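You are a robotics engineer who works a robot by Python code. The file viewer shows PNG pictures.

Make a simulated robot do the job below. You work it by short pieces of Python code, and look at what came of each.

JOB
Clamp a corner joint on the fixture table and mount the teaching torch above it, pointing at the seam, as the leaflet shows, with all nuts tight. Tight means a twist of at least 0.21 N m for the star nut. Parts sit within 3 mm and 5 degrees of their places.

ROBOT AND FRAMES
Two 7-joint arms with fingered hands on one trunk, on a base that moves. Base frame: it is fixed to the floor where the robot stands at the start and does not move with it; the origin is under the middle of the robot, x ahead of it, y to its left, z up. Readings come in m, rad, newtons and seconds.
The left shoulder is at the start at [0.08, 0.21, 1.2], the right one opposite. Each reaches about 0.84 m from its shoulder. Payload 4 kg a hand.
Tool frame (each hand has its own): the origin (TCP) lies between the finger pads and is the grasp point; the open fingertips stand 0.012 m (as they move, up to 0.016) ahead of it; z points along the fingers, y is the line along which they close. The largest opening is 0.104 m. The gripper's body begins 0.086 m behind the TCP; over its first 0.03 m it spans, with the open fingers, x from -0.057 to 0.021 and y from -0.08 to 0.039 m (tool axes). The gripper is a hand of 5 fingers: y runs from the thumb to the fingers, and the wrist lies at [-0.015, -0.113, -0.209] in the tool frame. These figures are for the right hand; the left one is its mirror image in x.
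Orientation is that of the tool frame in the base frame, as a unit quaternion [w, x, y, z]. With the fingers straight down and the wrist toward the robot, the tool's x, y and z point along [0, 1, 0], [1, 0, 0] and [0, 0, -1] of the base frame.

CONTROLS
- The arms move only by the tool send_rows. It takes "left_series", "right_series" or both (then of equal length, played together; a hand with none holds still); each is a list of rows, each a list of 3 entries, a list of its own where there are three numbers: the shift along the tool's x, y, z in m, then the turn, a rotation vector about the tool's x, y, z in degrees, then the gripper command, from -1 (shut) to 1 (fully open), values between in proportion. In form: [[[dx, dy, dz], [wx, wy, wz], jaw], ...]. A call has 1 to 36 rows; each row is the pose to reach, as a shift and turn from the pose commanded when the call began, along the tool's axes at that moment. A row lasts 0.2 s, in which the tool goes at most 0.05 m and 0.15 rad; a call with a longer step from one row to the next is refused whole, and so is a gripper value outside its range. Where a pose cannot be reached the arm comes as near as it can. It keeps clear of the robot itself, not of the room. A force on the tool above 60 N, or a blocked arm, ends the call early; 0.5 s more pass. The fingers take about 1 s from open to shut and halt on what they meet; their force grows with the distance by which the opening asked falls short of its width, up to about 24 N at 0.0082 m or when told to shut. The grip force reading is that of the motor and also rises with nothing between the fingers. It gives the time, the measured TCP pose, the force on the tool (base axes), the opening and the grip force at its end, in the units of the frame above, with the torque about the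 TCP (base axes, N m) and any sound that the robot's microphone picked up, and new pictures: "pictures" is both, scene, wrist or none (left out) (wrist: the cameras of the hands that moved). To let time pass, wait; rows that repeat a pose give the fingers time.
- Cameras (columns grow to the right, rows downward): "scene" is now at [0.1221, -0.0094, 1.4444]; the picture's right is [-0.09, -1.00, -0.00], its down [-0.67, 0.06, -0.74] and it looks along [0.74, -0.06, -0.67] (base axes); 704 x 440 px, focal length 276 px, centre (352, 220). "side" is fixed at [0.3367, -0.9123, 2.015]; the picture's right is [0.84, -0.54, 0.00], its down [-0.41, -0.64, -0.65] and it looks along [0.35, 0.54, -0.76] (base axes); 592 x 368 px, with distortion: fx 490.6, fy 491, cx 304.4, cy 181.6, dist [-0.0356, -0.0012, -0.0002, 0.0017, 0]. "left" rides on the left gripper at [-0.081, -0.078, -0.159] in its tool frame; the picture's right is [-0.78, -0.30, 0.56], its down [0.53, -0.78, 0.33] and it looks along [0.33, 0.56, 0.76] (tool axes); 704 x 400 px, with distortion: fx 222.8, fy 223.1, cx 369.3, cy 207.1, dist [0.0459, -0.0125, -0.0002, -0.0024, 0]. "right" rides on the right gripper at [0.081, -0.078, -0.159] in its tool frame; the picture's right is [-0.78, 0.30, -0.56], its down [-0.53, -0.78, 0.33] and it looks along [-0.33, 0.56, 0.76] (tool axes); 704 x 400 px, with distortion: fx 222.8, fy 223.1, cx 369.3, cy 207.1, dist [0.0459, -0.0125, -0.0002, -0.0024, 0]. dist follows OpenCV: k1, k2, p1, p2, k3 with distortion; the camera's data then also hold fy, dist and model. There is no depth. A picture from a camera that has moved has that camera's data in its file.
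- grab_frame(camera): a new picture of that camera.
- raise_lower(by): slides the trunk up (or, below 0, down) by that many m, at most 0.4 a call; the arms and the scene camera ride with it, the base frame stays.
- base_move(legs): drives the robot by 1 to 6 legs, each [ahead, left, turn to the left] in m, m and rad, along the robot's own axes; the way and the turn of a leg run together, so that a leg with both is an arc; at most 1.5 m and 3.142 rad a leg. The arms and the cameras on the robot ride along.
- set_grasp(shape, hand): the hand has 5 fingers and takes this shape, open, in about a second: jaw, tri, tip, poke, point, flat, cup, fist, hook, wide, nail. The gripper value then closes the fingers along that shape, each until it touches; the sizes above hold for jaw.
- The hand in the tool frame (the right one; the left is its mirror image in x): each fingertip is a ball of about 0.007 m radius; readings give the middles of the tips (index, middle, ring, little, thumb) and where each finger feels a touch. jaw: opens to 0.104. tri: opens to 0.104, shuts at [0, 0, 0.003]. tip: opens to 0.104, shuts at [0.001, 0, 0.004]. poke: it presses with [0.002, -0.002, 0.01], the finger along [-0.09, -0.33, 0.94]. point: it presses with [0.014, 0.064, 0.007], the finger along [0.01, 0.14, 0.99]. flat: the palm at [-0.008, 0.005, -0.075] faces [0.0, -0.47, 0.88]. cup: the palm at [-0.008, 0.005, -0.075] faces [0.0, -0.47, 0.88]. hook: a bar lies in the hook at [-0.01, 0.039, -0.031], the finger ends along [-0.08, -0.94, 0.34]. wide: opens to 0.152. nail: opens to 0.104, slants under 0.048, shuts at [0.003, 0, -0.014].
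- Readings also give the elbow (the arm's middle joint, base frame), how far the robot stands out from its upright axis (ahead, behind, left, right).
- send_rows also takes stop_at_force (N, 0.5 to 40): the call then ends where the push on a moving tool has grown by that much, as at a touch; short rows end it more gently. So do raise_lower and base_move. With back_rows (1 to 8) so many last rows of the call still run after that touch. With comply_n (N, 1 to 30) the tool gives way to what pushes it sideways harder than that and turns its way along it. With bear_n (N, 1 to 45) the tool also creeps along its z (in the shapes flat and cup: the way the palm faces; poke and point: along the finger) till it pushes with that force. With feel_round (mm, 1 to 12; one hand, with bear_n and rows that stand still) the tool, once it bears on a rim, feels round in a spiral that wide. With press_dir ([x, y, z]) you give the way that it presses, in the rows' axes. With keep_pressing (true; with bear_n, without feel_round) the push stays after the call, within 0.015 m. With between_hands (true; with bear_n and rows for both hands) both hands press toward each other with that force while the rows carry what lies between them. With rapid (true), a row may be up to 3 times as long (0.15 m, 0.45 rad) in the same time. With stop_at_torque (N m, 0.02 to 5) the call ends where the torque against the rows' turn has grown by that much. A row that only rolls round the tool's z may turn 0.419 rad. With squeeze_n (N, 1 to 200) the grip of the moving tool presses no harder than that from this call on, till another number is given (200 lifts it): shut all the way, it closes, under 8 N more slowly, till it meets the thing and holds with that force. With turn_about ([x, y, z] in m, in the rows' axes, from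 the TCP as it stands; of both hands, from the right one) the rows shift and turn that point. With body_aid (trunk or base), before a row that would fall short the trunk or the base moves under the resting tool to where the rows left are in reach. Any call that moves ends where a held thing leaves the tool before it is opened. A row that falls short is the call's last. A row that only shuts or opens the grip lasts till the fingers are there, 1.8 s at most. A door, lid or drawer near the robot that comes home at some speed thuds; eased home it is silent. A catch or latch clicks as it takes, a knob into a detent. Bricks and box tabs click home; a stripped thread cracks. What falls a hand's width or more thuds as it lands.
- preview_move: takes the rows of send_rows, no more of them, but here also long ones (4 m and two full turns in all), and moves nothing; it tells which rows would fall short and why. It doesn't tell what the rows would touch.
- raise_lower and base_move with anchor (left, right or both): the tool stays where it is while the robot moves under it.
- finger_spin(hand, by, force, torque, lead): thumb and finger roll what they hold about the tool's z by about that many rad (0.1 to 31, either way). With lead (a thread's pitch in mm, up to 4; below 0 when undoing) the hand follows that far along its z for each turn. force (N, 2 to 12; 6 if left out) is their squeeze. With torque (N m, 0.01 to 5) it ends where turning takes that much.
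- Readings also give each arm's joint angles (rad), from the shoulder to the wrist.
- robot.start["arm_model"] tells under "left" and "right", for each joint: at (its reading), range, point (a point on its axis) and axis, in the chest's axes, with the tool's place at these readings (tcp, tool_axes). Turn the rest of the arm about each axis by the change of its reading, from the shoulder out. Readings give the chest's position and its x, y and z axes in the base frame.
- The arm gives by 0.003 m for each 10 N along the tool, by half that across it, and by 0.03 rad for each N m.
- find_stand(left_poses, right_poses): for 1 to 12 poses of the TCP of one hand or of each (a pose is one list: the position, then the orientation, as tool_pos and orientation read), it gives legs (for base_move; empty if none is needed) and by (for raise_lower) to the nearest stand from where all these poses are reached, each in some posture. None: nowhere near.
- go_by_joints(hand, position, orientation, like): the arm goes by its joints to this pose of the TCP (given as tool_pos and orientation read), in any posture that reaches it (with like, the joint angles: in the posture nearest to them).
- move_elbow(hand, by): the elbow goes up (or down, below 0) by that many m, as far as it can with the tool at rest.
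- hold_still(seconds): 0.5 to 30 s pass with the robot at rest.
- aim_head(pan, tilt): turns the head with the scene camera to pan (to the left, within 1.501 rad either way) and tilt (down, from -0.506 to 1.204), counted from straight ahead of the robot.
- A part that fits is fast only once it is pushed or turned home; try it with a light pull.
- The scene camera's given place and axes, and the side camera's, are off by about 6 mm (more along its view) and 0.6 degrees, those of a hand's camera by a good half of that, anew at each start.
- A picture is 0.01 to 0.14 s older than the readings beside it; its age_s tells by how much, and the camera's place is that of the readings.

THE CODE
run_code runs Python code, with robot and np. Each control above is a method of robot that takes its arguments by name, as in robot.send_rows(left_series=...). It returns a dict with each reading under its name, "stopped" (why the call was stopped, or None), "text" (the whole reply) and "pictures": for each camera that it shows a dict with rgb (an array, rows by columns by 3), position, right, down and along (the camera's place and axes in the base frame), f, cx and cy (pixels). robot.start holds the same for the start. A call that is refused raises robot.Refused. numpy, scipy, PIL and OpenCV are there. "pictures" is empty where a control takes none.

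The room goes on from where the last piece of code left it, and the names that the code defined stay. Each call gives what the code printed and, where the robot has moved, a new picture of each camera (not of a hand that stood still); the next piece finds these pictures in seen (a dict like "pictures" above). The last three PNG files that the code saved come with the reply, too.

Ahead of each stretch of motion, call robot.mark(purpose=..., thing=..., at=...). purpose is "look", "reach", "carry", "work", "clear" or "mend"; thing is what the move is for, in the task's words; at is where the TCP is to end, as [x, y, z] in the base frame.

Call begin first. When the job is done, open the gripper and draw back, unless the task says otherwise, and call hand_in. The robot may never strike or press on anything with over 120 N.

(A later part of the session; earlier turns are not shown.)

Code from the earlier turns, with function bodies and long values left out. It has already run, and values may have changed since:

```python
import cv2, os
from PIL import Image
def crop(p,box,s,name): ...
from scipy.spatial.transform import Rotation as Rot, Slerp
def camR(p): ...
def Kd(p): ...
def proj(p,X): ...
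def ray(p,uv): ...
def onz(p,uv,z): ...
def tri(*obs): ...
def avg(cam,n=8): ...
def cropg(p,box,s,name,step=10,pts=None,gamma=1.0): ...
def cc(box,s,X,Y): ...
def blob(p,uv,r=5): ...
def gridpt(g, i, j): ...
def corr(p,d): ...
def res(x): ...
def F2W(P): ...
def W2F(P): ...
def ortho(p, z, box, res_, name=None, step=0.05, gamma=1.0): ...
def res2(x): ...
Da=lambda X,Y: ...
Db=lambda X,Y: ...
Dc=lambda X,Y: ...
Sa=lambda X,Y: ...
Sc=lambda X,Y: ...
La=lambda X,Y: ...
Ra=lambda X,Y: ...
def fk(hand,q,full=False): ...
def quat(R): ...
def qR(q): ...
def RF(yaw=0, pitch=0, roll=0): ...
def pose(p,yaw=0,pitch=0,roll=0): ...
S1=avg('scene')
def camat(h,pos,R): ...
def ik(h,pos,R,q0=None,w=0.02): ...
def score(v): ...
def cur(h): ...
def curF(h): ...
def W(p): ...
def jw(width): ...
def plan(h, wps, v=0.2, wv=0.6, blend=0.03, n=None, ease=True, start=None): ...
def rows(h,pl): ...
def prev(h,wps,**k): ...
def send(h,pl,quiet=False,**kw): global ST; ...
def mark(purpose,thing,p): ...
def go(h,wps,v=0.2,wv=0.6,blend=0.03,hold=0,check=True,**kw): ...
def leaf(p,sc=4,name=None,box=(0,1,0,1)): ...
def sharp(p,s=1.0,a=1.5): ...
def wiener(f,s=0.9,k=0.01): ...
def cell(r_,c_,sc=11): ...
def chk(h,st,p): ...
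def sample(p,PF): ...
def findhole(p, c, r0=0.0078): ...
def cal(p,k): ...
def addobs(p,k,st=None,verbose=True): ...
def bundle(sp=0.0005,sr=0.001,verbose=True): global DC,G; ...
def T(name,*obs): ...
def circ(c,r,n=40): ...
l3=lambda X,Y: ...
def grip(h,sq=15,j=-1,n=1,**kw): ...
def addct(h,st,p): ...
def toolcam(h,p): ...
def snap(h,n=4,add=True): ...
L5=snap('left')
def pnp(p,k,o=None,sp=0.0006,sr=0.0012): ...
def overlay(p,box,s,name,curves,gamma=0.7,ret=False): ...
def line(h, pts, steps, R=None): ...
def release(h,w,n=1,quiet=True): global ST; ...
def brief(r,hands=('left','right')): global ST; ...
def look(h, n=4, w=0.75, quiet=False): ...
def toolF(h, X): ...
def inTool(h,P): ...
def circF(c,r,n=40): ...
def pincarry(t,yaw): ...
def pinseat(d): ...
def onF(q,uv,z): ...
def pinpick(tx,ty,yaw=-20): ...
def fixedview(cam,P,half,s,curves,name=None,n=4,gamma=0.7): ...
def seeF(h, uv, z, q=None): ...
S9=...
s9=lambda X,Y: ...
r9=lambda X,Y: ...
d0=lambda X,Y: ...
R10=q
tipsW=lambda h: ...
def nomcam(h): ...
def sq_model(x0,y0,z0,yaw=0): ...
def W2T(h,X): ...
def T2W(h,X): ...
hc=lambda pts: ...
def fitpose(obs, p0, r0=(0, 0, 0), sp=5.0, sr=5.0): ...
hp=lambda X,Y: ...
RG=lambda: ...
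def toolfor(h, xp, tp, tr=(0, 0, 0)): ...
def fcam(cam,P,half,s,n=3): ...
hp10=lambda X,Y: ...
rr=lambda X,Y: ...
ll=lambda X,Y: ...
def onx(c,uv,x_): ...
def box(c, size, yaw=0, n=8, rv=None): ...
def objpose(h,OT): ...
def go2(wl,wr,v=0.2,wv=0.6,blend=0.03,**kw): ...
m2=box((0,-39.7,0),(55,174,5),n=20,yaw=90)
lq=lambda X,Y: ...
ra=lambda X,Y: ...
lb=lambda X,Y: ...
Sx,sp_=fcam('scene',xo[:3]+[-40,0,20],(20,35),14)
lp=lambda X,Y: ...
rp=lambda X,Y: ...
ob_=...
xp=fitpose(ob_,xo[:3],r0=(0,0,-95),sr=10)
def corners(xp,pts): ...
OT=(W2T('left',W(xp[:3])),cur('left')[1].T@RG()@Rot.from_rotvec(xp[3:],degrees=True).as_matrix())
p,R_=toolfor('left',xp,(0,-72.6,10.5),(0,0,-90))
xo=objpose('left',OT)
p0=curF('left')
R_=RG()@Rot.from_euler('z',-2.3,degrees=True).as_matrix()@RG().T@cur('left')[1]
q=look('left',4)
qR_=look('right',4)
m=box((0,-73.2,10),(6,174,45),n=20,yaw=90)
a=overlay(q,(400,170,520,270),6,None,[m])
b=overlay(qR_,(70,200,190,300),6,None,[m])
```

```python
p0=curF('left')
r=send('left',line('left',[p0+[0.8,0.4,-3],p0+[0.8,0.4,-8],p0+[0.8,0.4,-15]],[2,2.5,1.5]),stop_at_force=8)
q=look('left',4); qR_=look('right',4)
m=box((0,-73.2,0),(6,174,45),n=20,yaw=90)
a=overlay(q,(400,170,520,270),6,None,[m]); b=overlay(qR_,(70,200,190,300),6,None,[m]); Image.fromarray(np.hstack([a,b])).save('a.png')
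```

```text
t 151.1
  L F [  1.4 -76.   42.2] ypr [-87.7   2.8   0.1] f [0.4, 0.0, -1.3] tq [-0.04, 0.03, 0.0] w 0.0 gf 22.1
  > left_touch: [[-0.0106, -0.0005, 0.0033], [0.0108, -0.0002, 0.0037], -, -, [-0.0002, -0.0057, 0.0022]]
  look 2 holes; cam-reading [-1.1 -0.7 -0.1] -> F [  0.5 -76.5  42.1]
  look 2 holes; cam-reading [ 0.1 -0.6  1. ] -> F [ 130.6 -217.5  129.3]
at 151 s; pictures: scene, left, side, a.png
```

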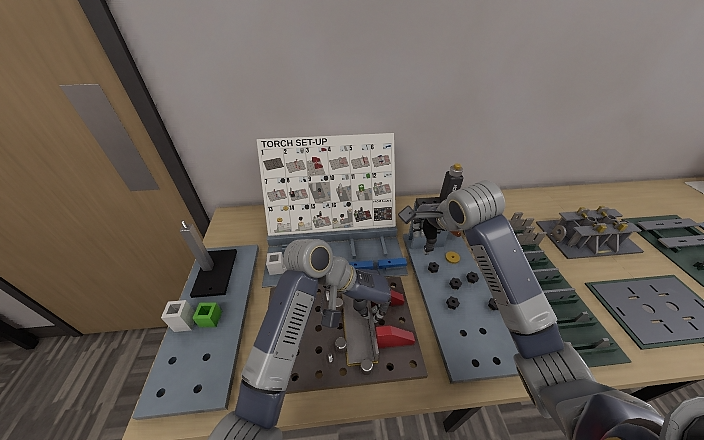

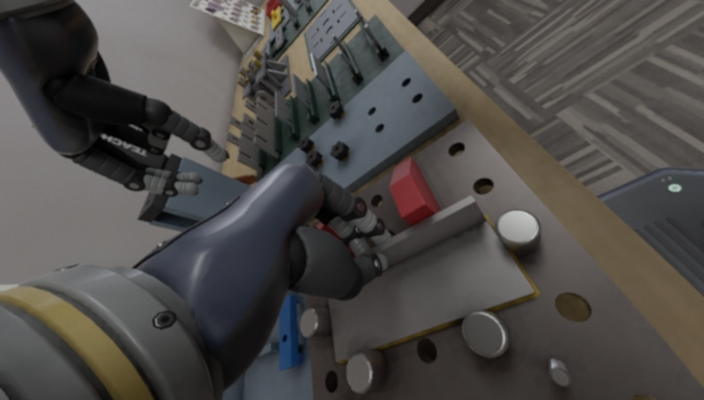

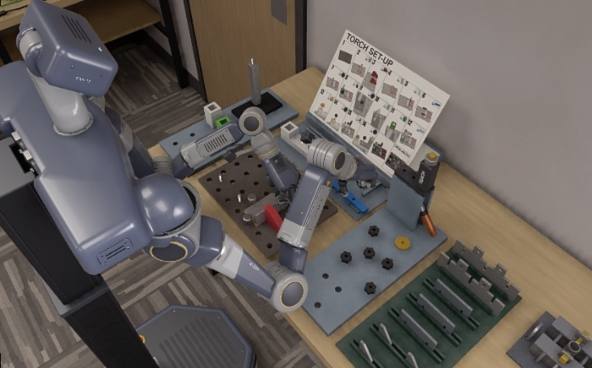

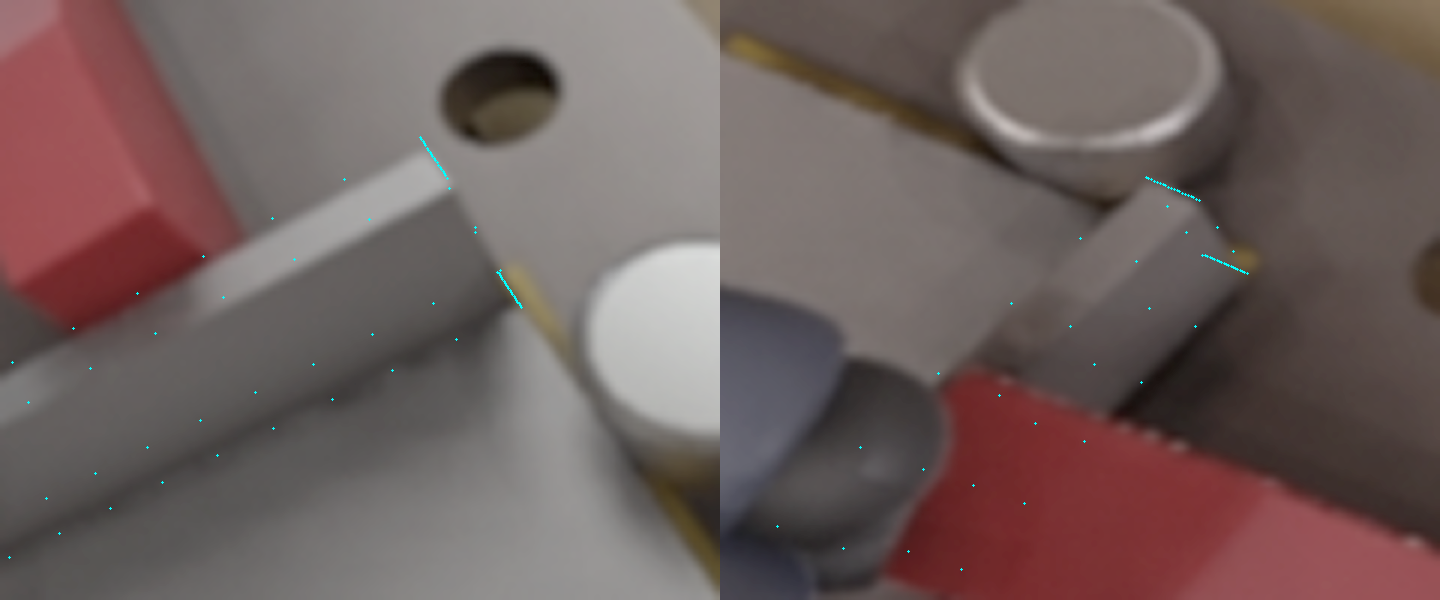

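```python
p0=curF('left'); R0_=cur('left')[1]; mark('clear','upright plate',(60,250,150))
pe=W(p0+[0,0,-0.5])
r=send('left',[(pe,R0_,jw(4)),(pe,R0_,jw(10)),(pe,R0_,jw(18)),(pe,R0_,jw(24))])
r=go('left',[(p0+[0,0,60],None),((20,100,140),RF(-50),jw(36)),((60,250,150),RF(-10),jw(44))],blend=0.025,wv=0.62)
qR_=look('right',6)
m=box((0,-73.2,0),(6,174,45),n=20,yaw=90)
overlay(qR_,(0,130,340,400),4,'a.png',[m,m2])
b=fixedview('scene',(0,-50,10),(40,50),8,[m,m2],'b.png')
```

```text
t 152.9
  L F [  0.1 -76.2  39.9] ypr [-87.7   2.6   0.4] f [0.6, -1.2, -0.3] tq [0.03, -0.01, 0.01] w 24.3 gf 0.1
t 156.4
  L F [ 61.5 251.9 148.7] ypr [-10.1  -0.2  -0.1] f [0.3, 0.7, 0.3] tq [0.0, -0.01, 0.01] w 42.6 gf 0.0
  look 3 holes; cam-reading [ 0.3 -0.4  0.7] -> F [ 130.5 -216.8  129.3]
at 156 s; pictures: scene, left, side, a.png, b.png
```

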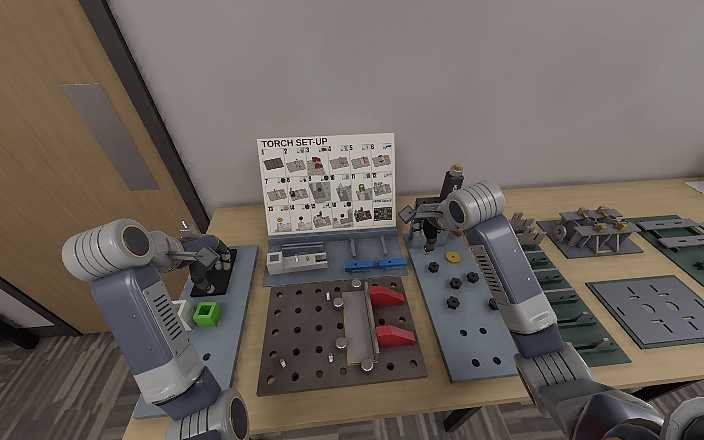

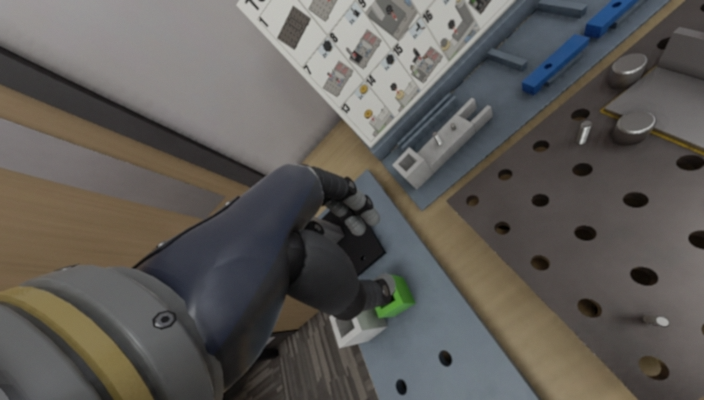

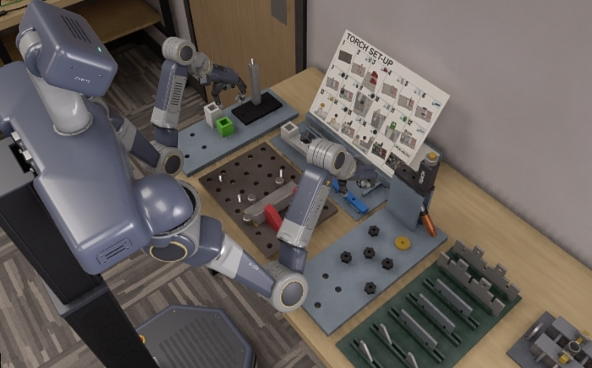

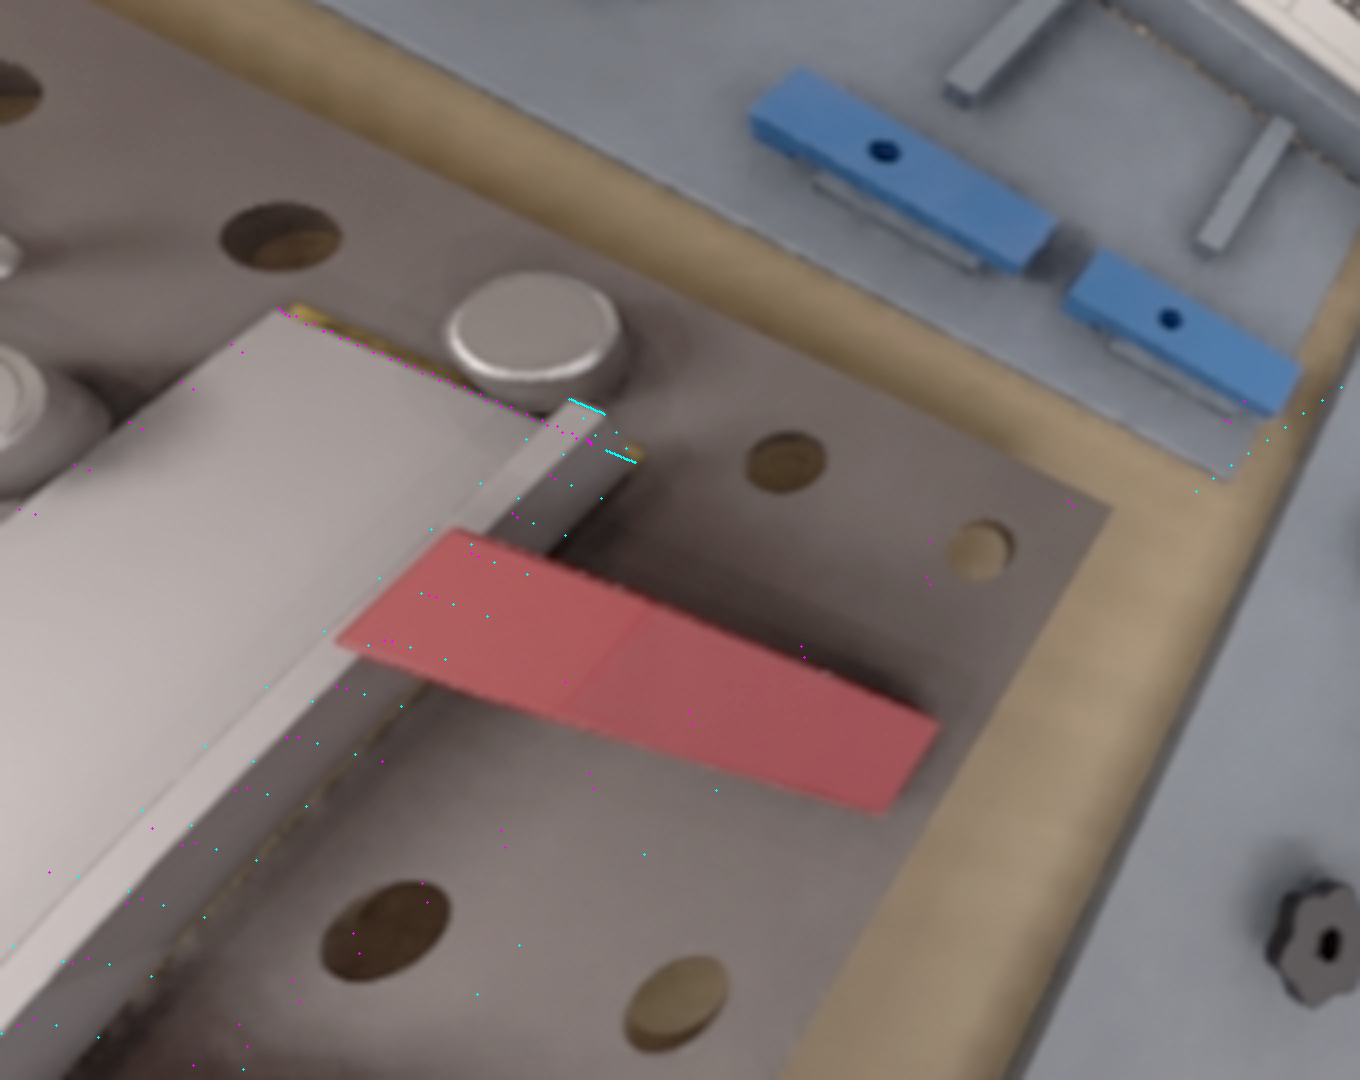

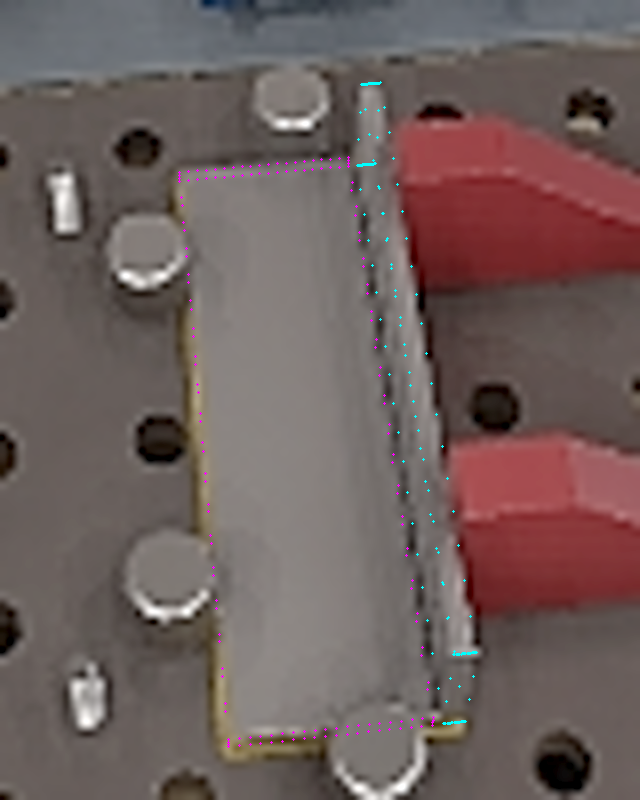

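```python
def onX(c,uv,x_):
    v=ray(c,uv)@RG(); o=W2F(c['position']); t=(x_/1000-o[0])/v[:,0]; return (o+v*t[:,None])*1000
def onY(c,uv,y_):
    v=ray(c,uv)@RG(); o=W2F(c['position']); t=(y_/1000-o[1])/v[:,1]; return (o+v*t[:,None])*1000
def orthoX(c,x_,box_,res_,name=None):
    ys=np.arange(box_[1],box_[0],-res_); zs=np.arange(box_[3],box_[2],-res_); Z,Y=np.meshgrid(zs,ys,indexing='ij')
    im=np.nan_to_num(sample(c,np.stack([0*Y+x_,Y,Z],-1)/1000.)); im=(255*(np.clip(im,0,255)/255)**.7).astype(np.uint8)
    for v in np.arange(np.ceil(box_[2]/10)*10,box_[3],10):
        r_=int((box_[3]-v)/res_); cv2.line(im,(0,r_),(10,r_),(255,255,0),1); cv2.putText(im,'%d'%v,(12,r_+4),0,.4,(255,255,0),1)
    for v in np.arange(np.ceil(box_[0]/10)*10,box_[1],10):
        c_=int((box_[1]-v)/res_); cv2.line(im,(c_,0),(c_,10),(255,255,0),1); cv2.putText(im,'%d'%v,(c_-12,24),0,.4,(255,255,0),1)
    if name: Image.fromarray(im).save(name)
    return im
qL2=look('left',8)
ims=[orthoX(c,189.3,(-125,-15,-60,-20),0.1) for c in (qL2,R10,cal(S1,'S'))]
Image.fromarray(np.vstack(ims)).save('a.png')
ims=[orthoX(c,75,(10,40,-5,40),0.1) for c in (qL2,cal(L5,'L'),cal(S9,'S') if False else S9)]
Image.fromarray(np.hstack(ims)).save('b.png')
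```

```text
look 13 holes; cam-reading [-0.1 -1.  -0.6] -> F [ 61.3 251.2 148.2]
at 156 s; pictures: a.png, b.png
```

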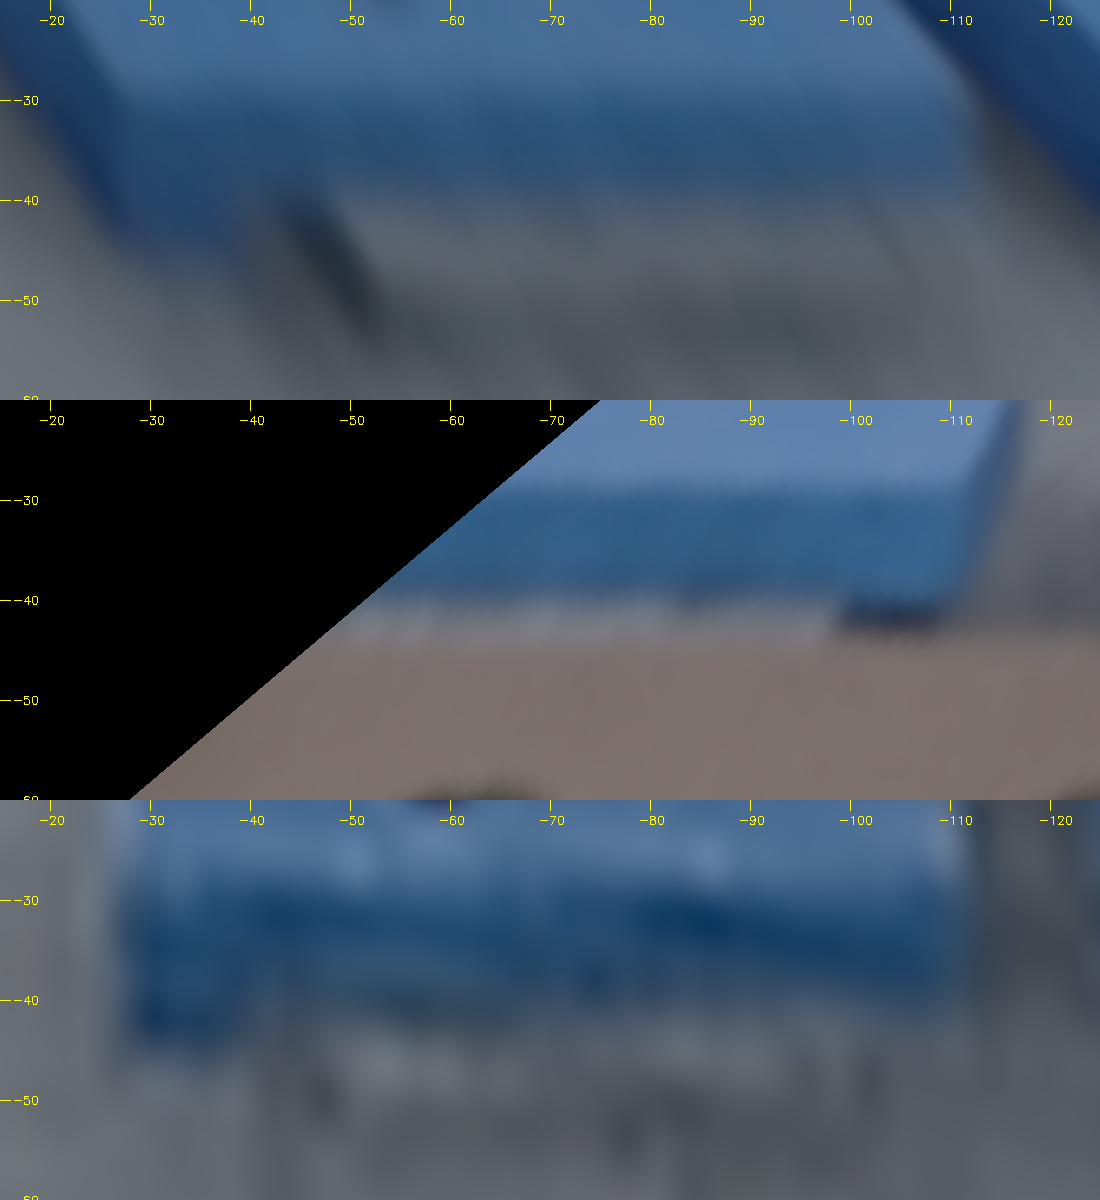

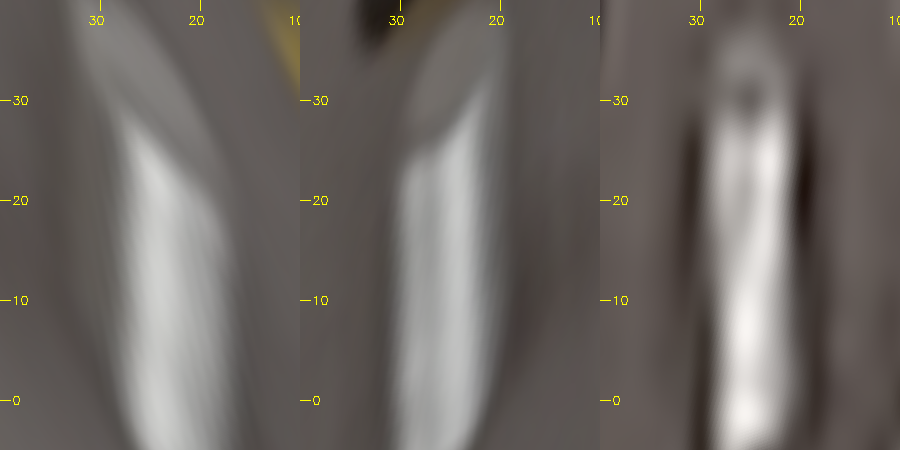

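```python
def strap_model(hx,hy,zt,rv=(0,0,0)):
    # origin: hole centre on top face
    P=[]
    for t in np.linspace(0,1,14):
        for s in (-10.6,10.6): P+=[(s,33-86*t,0),(s,33-86*t,-12)]
    for t in np.linspace(-10.6,10.6,6): P+=[(t,33,0),(t,-53,0),(t,33,-18),(t,-53,-12)]
    P+=list(circ((0,0,0),4.5,16))
    return W(np.array(P)@Rot.from_rotvec(rv,degrees=True).as_matrix().T+[hx,hy,zt])
mark('reach','strap',(199.7,-51,-29.3))
r=go('right',[((195,-70,100),RF(0),jw(38)),((199.7,-51,50),RF(0)),((199.7,-51,-8),RF(0))],blend=0.03)
q=look('right',4)
overlay(q,(290,180,450,320),5,'a.png',[strap_model(199.8,-60,-28.5),tipsW('right')])
```

```text
t 159.2
  R F [200.  -50.9  -8.1] ypr [-0.  -0.3  0. ] f [0.5, -0.9, -1.0] tq [-0.01, 0.02, 0.0] w 38.3 gf 0.1
  look 0 holes; cam-reading [ 0.1 -1.4  1. ] -> F [200.  -51.6  -7.6]
at 159 s; pictures: scene, right, side, a.png
```

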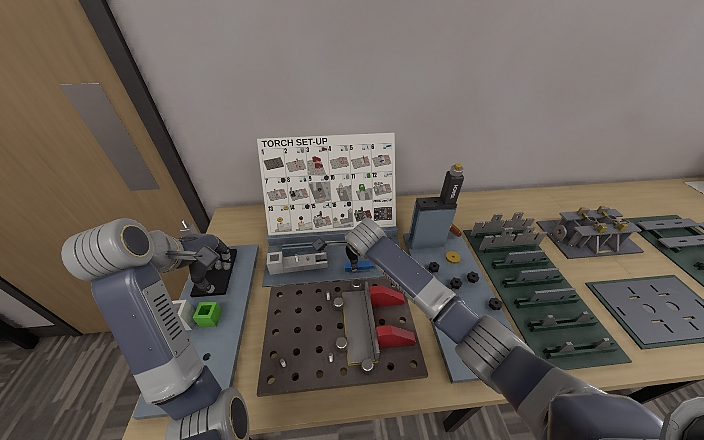

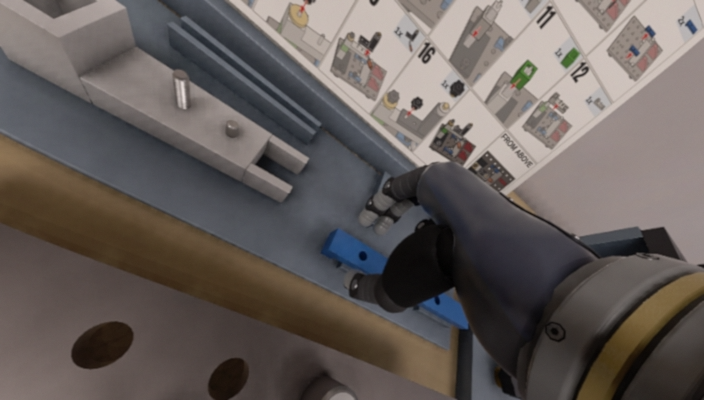

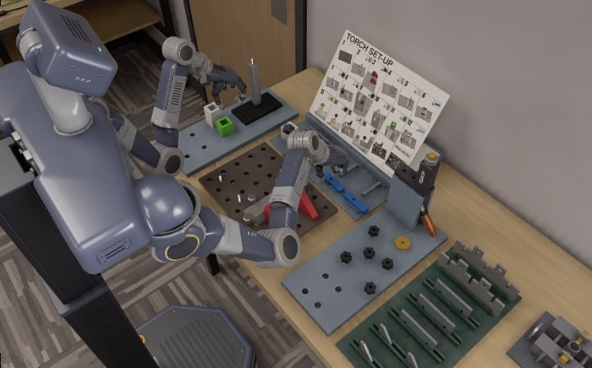

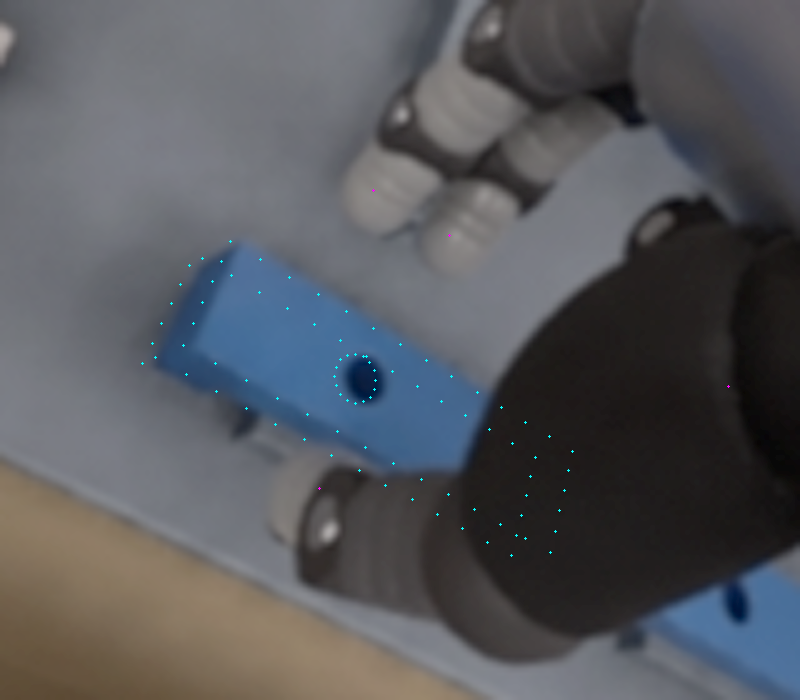

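```python
c=seeF('right',[(362.3,255.5)],-28.5)[0]; print(c)
r=send('right',line('right',[(c[0],c[1]+8.5,-29.3)],[5.5],R=RF(0)),stop_at_force=4)
if curF('right')[2]<-27:
    r=grip('right',20); q=look('right',3)
    OT=(W2T('right',W((c[0],c[1],-28.5))),cur('right')[1].T@RG())
    p0=curF('right'); d=p0-[c[0],c[1],-28.5]; tgt=np.array([75,25,18])+d
    mark('carry','strap',tgt)
    r=go('right',[(p0+[0,0,20],None)],v=0.06)
    r=go('right',[(p0+[0,5,85],None),(tgt+[20,0,62],None),(tgt+[0,0,52],None),(tgt+[0,0,34],None)],v=0.16,blend=0.02)
    q=look('right',6); xo=objpose('right',OT); print(xo)
    m=strap_model(*xo[:3],rv=xo[3:]); sm=np.vstack([circF((75,25,z_),4,16) for z_ in (0,33.5)])
    overlay(q,(290,180,450,320),6,'a.png',[m,sm])
    a=fixedview('scene',xo[:3]+[0,-10,0],(30,25),10,[m,sm]); b=fixedview('side',xo[:3]+[0,-10,0],(30,25),10,[m,sm]); Image.fromarray(np.hstack([a,b])).save('b.png')
```

```text
[200.1618 -60.8426 -28.5   ]
t 160.5
  R F [199.5 -52.3 -29.7] ypr [-0.  -0.4 -0.1] f [0.1, -0.2, 0.0] tq [0.02, -0.03, 0.03] w 38.3 gf 0.1
t 162.2
  R F [200.1 -54.1 -28.6] ypr [-0.2 -0.  -0.2] f [3.7, -0.4, 2.2] tq [-0.01, -0.07, 0.02] w 17.6 gf 19.7
  > right_touch: [[0.0087, 0.0115, 0.0043], [-0.0064, 0.014, 0.0074], -, -, [-0.0002, -0.0102, 0.003]]
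  tips [[10.7, 15.8, 4.6], [-8.4, 17.5, 3.6], [-0.3, -15.4, 2.1]]
  look 0 holes; cam-reading [-0.   0.8 -0.9] -> F [200.1 -53.7 -29. ]
t 163.5
  R F [200.7 -51.9  -9.3] ypr [ 0.1  0.1 -0.1] f [0.2, 0.4, -1.5] tq [0.01, -0.01, 0.02] w 17.4 gf 20.1
  > right_touch: [[0.0075, 0.0109, 0.0035], [-0.0082, 0.0112, 0.0022], -, -, [0.0009, -0.0101, 0.0029]]
t 165.9
  R F [72.9 33.9 51.8] ypr [ 0.1  0.1 -0.1] f [-0.5, 0.1, -2.7] tq [0.03, 0.01, 0.02] w 16.8 gf 20.3
  > right_touch: [[0.0086, 0.0099, 0.0042], [-0.0088, 0.0109, 0.0029], -, -, [-0.0003, -0.0106, 0.0022]]
  look 5 holes; cam-reading [ 0.9 -0.4 -1.7] -> F [73.6 33.5 50.5]
[73.6095 26.3621 51.0683  0.0446 -0.1532  0.0956]
at 166 s; pictures: scene, right, side, a.png, b.png
```

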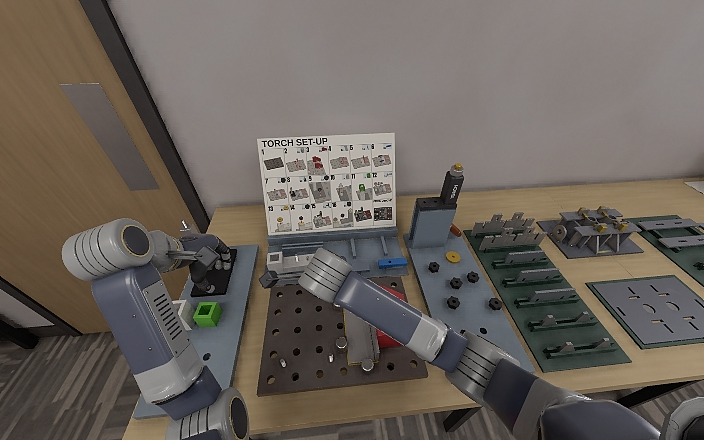

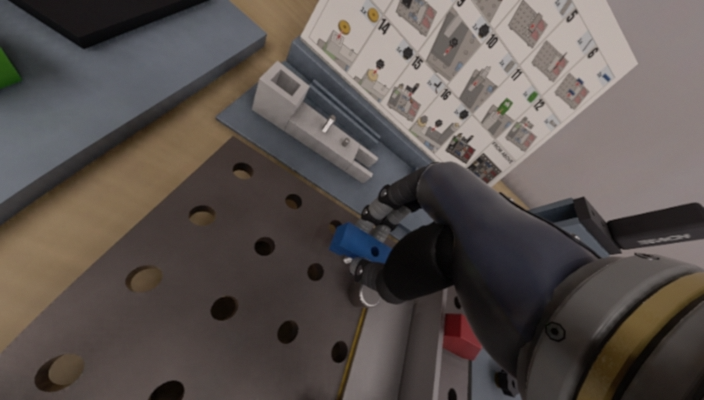

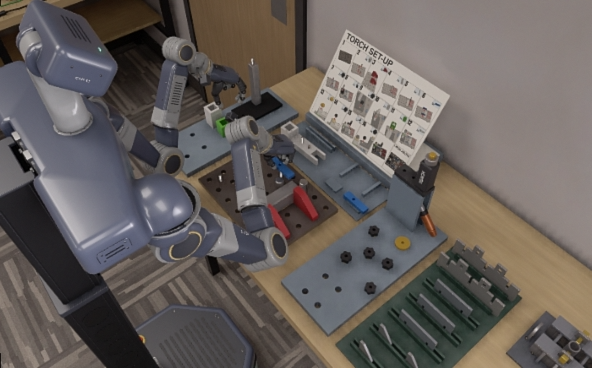

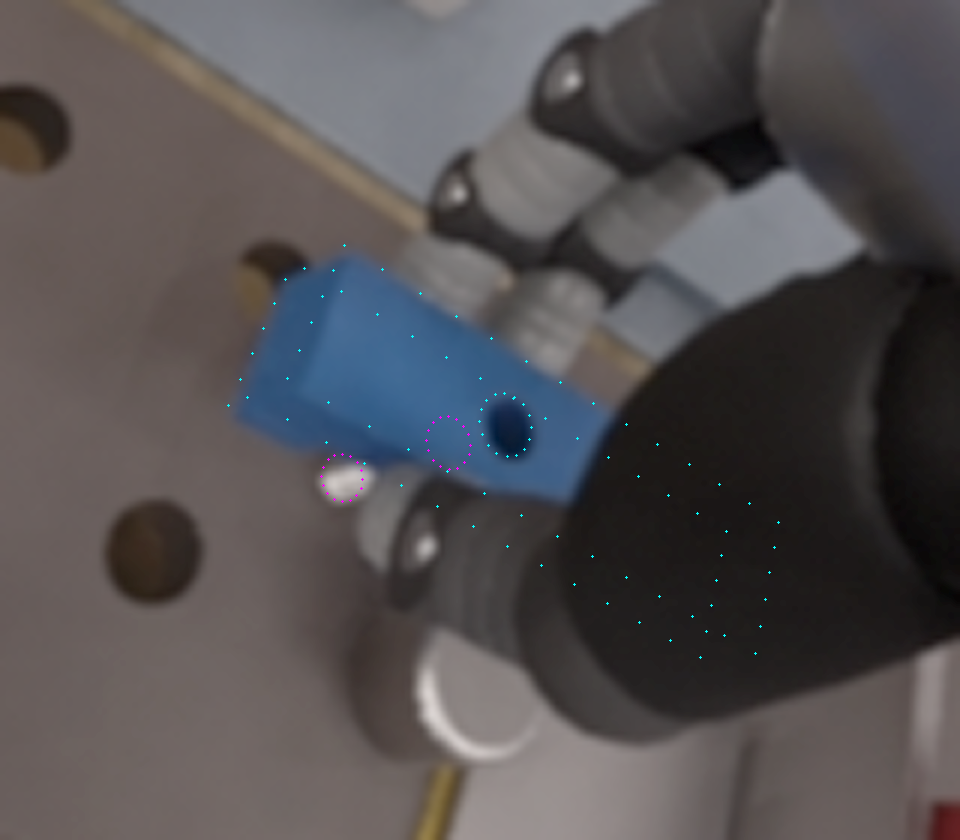

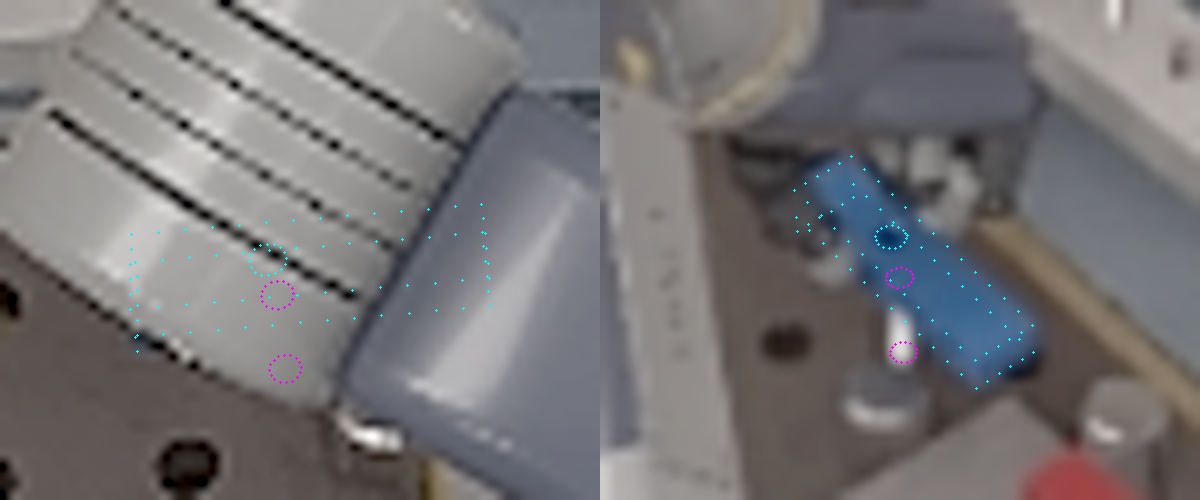

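```python
xo[:2]+=[-0.2,-0.7]; xo[3:]=0
p,R_=toolfor('right',xo,(75.4,25.2,18)); print(p)
r=send('right',line('right',[p+[0,0,30.5],p+[0,0,24],p+[0,0,4],p+[0,0,-2.5]],[1.5,1.6,4,2]),stop_at_force=4)
q=look('right',4); xo=objpose('right',OT); print(xo)
m=strap_model(*xo[:3],rv=xo[3:])
overlay(q,(310,200,430,300),6,'a.png',[m,sm])
```

```text
[75.5524 33.0562 17.4612]
t 170.1
  R F [76.  33.1 16.7] ypr [ 0.1  0.2 -0.2] f [-0.1, 0.3, 1.3] tq [-0.01, 0.0, 0.02] w 16.8 gf 20.0
  > right_touch: [[0.0085, 0.01, 0.0041], [-0.0087, 0.0112, 0.0034], -, -, [0.001, -0.0112, 0.0029]]
  look 4 holes; cam-reading [ 1.  -0.8 -1.5] -> F [76.6 32.4 15.5]
[76.6634 25.2292 16.0926 -0.0084 -0.2622  0.1584]
at 170 s; pictures: scene, right, side, a.png
```

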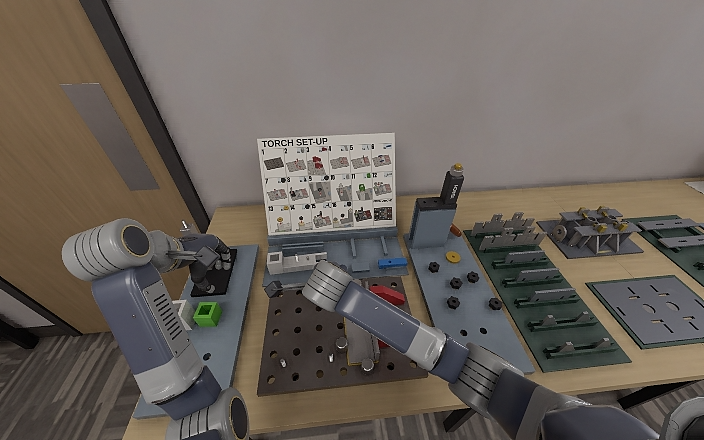

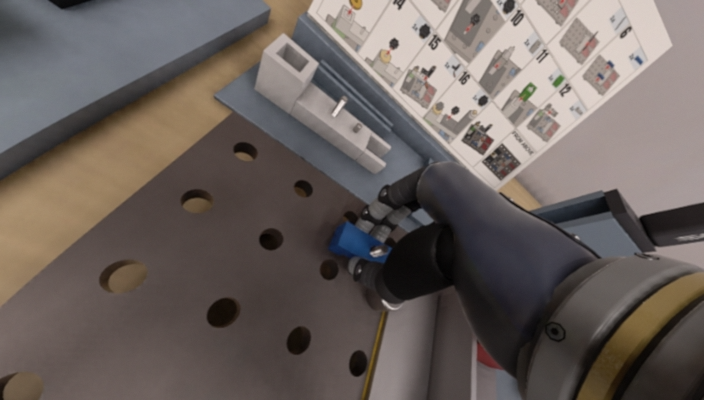

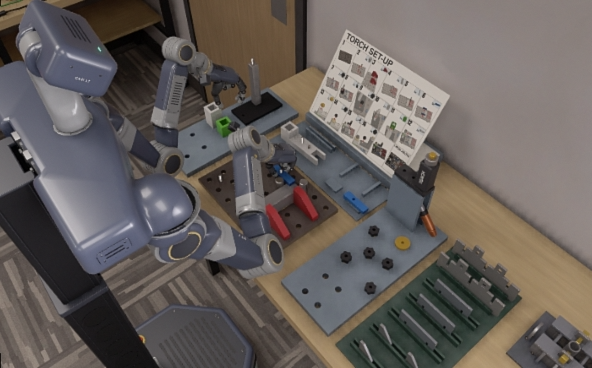

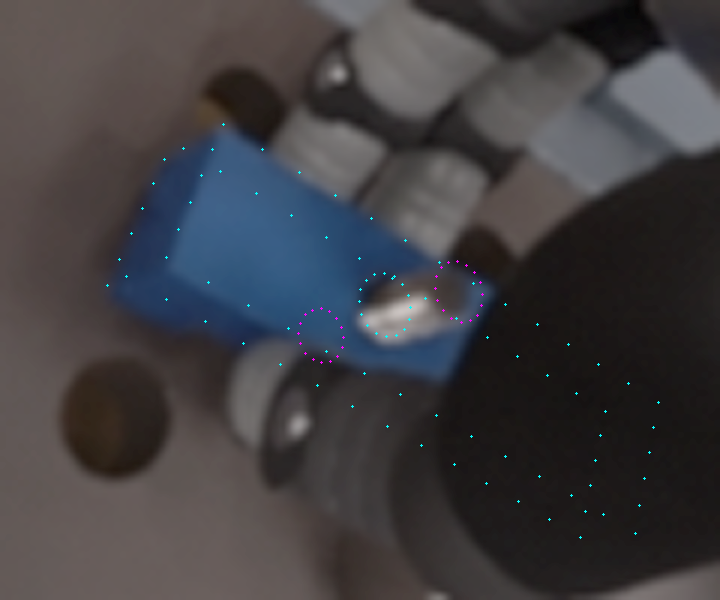

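```python
p0=curF('right'); mark('clear','strap',p0+[0,0,50]); release('right',34)
mark('reach','strap',(199.7,-153,-29.3))
r=go('right',[(p0+[0,0,70],None),((190,-140,90),RF(0),jw(38)),((199.7,-153,50),RF(0)),((199.7,-153,-8),RF(0))],blend=0.025)
q=look('right',4)
overlay(q,(290,180,450,320),5,'a.png',[strap_model(199.8,-162,-28.5),tipsW('right')])
b=fixedview('side',(75,10,18),(30,25),10,[strap_model(75,25,18)],'b.png')
```

```text
t 175.2
  R F [ 198.  -151.7   -7.8] ypr [ 0.1  0.1 -0.1] f [0.7, 1.1, -0.3] tq [0.03, -0.01, 0.01] w 36.5 gf 0.1
  look 0 holes; cam-reading [ 0.2 -0.  -1.6] -> F [ 198.1 -151.8   -8.6]
at 175 s; pictures: scene, right, side, a.png, b.png
```

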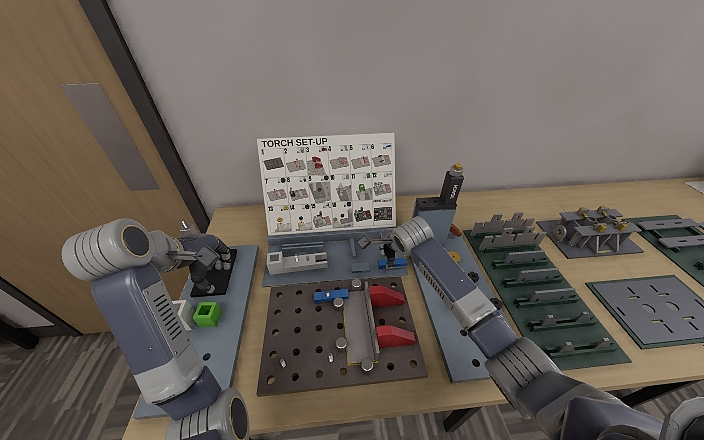

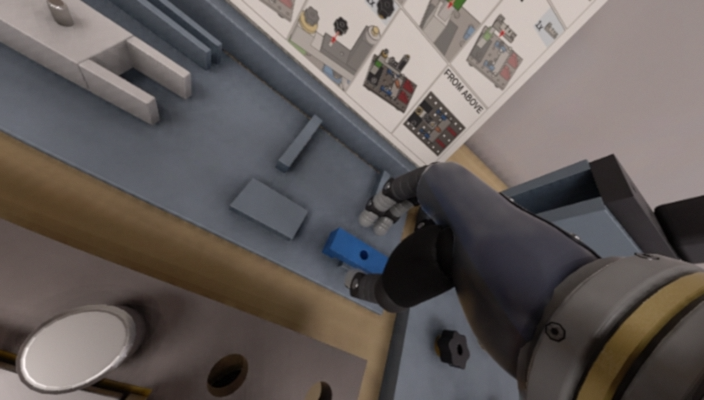

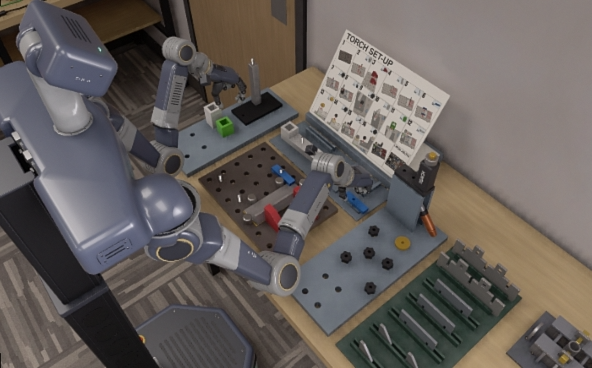

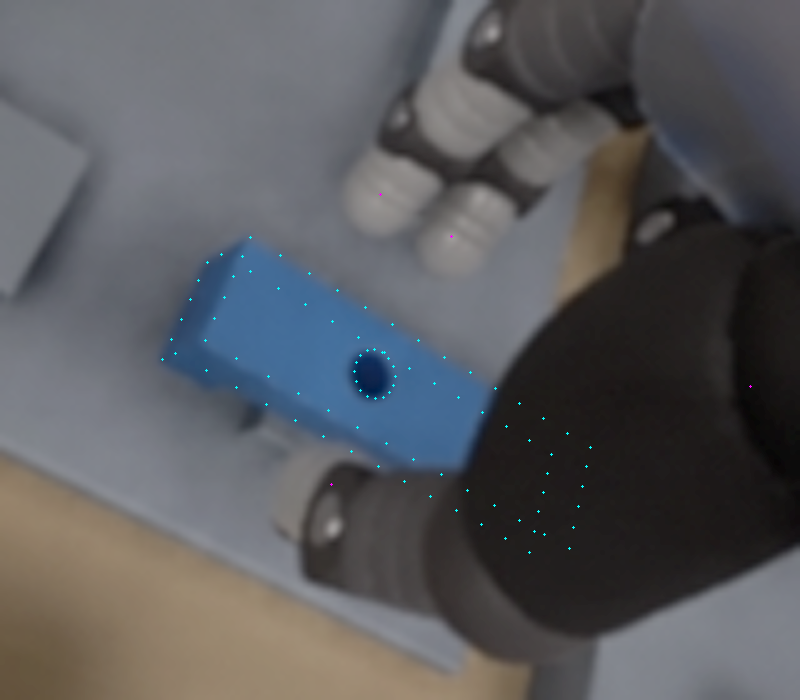

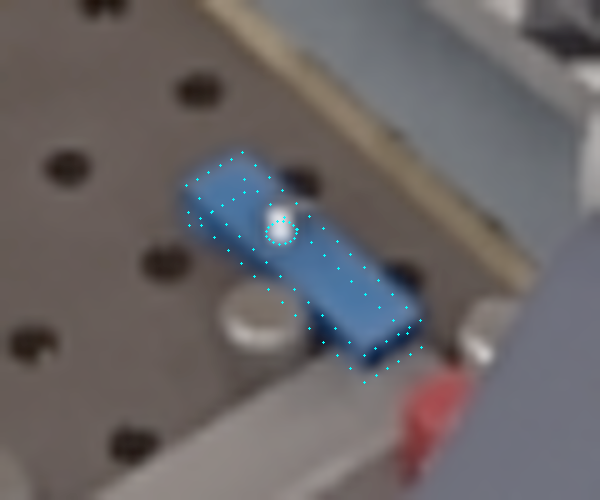

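```python
c=seeF('right',[(363.6,254.3)],-28.5)[0]; print(c)
r=send('right',line('right',[(c[0],c[1]+9,-29.0)],[5.5],R=RF(0)),stop_at_force=4)
if curF('right')[2]<-27:
    r=grip('right',20); q=look('right',3)
    OT=(W2T('right',W((c[0],c[1],-28.5))),cur('right')[1].T@RG())
    p0=curF('right'); d=p0-[c[0],c[1],-28.5]; tgt=np.array([-75,25,18])+d
    mark('carry','strap',tgt)
    r=go('right',[(p0+[0,0,20],None)],v=0.06)
    r=go('right',[(p0+[0,15,90],None),((110,-50,100),None),(tgt+[20,0,70],None),(tgt+[0,0,55],None),(tgt+[0,0,31],None)],v=0.18,blend=0.02)
    q=look('right',6); xo=objpose('right',OT); print(xo)
    m=strap_model(*xo[:3],rv=xo[3:]); sm=np.vstack([circF((-75,25,z_),4,16) for z_ in (0,30.5)])
    overlay(q,(310,200,430,300),8,'a.png',[m,sm])
    b=fixedview('side',xo[:3]+[0,-10,0],(30,25),10,[m,sm],'b.png')
```

```text
[ 199.5862 -161.4477  -28.5   ]
t 176.5
  R F [ 200.4 -153.   -27.4] ypr [-0.  -0.1  0.4] f [0.2, 0.4, 0.1] tq [0.02, -0.01, 0.0] w 36.5 gf 0.0
t 178.0
  R F [ 201.8 -153.6  -28.2] ypr [-0.   0.3  0.4] f [2.7, 0.2, -0.4] tq [0.03, -0.04, 0.01] w 15.4 gf 19.9
  > right_touch: [[0.0084, 0.0091, 0.0042], [-0.0065, 0.0116, 0.0072], -, -, [0.0002, -0.0124, 0.0031]]
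  tips [[8.5, 13.8, 4.0], [-8.5, 14.9, 3.4], [0.6, -16.2, 2.3]]
  look 0 holes; cam-reading [-0.1  1.4  0.2] -> F [ 201.8 -152.8  -28.1]
t 179.1
  R F [ 201.3 -153.    -9. ] ypr [-0.   0.2  0.3] f [-0.5, 0.7, -1.3] tq [0.0, -0.01, -0.01] w 15.1 gf 20.2
  > right_touch: [[0.0087, 0.0102, 0.0039], [-0.0076, 0.0101, 0.0037], -, -, [-0.0005, -0.012, 0.0034]]
t 182.5
  R F [-71.7  33.7  51.8] ypr [-0.  -0.3  0.3] f [0.4, 0.4, -1.3] tq [0.06, 0.03, 0.0] w 14.4 gf 20.7
  > right_touch: [[0.0085, 0.0105, 0.004], [-0.0086, 0.0091, 0.0038], -, -, [0.0016, -0.012, 0.0036]]
  look 13 holes; cam-reading [ 0.4  0.5 -0.5] -> F [-71.4  34.1  51.4]
[-73.6302  25.4729  51.0484  -0.064    0.5751   0.0098]
at 183 s; pictures: scene, right, side, a.png, b.png
```

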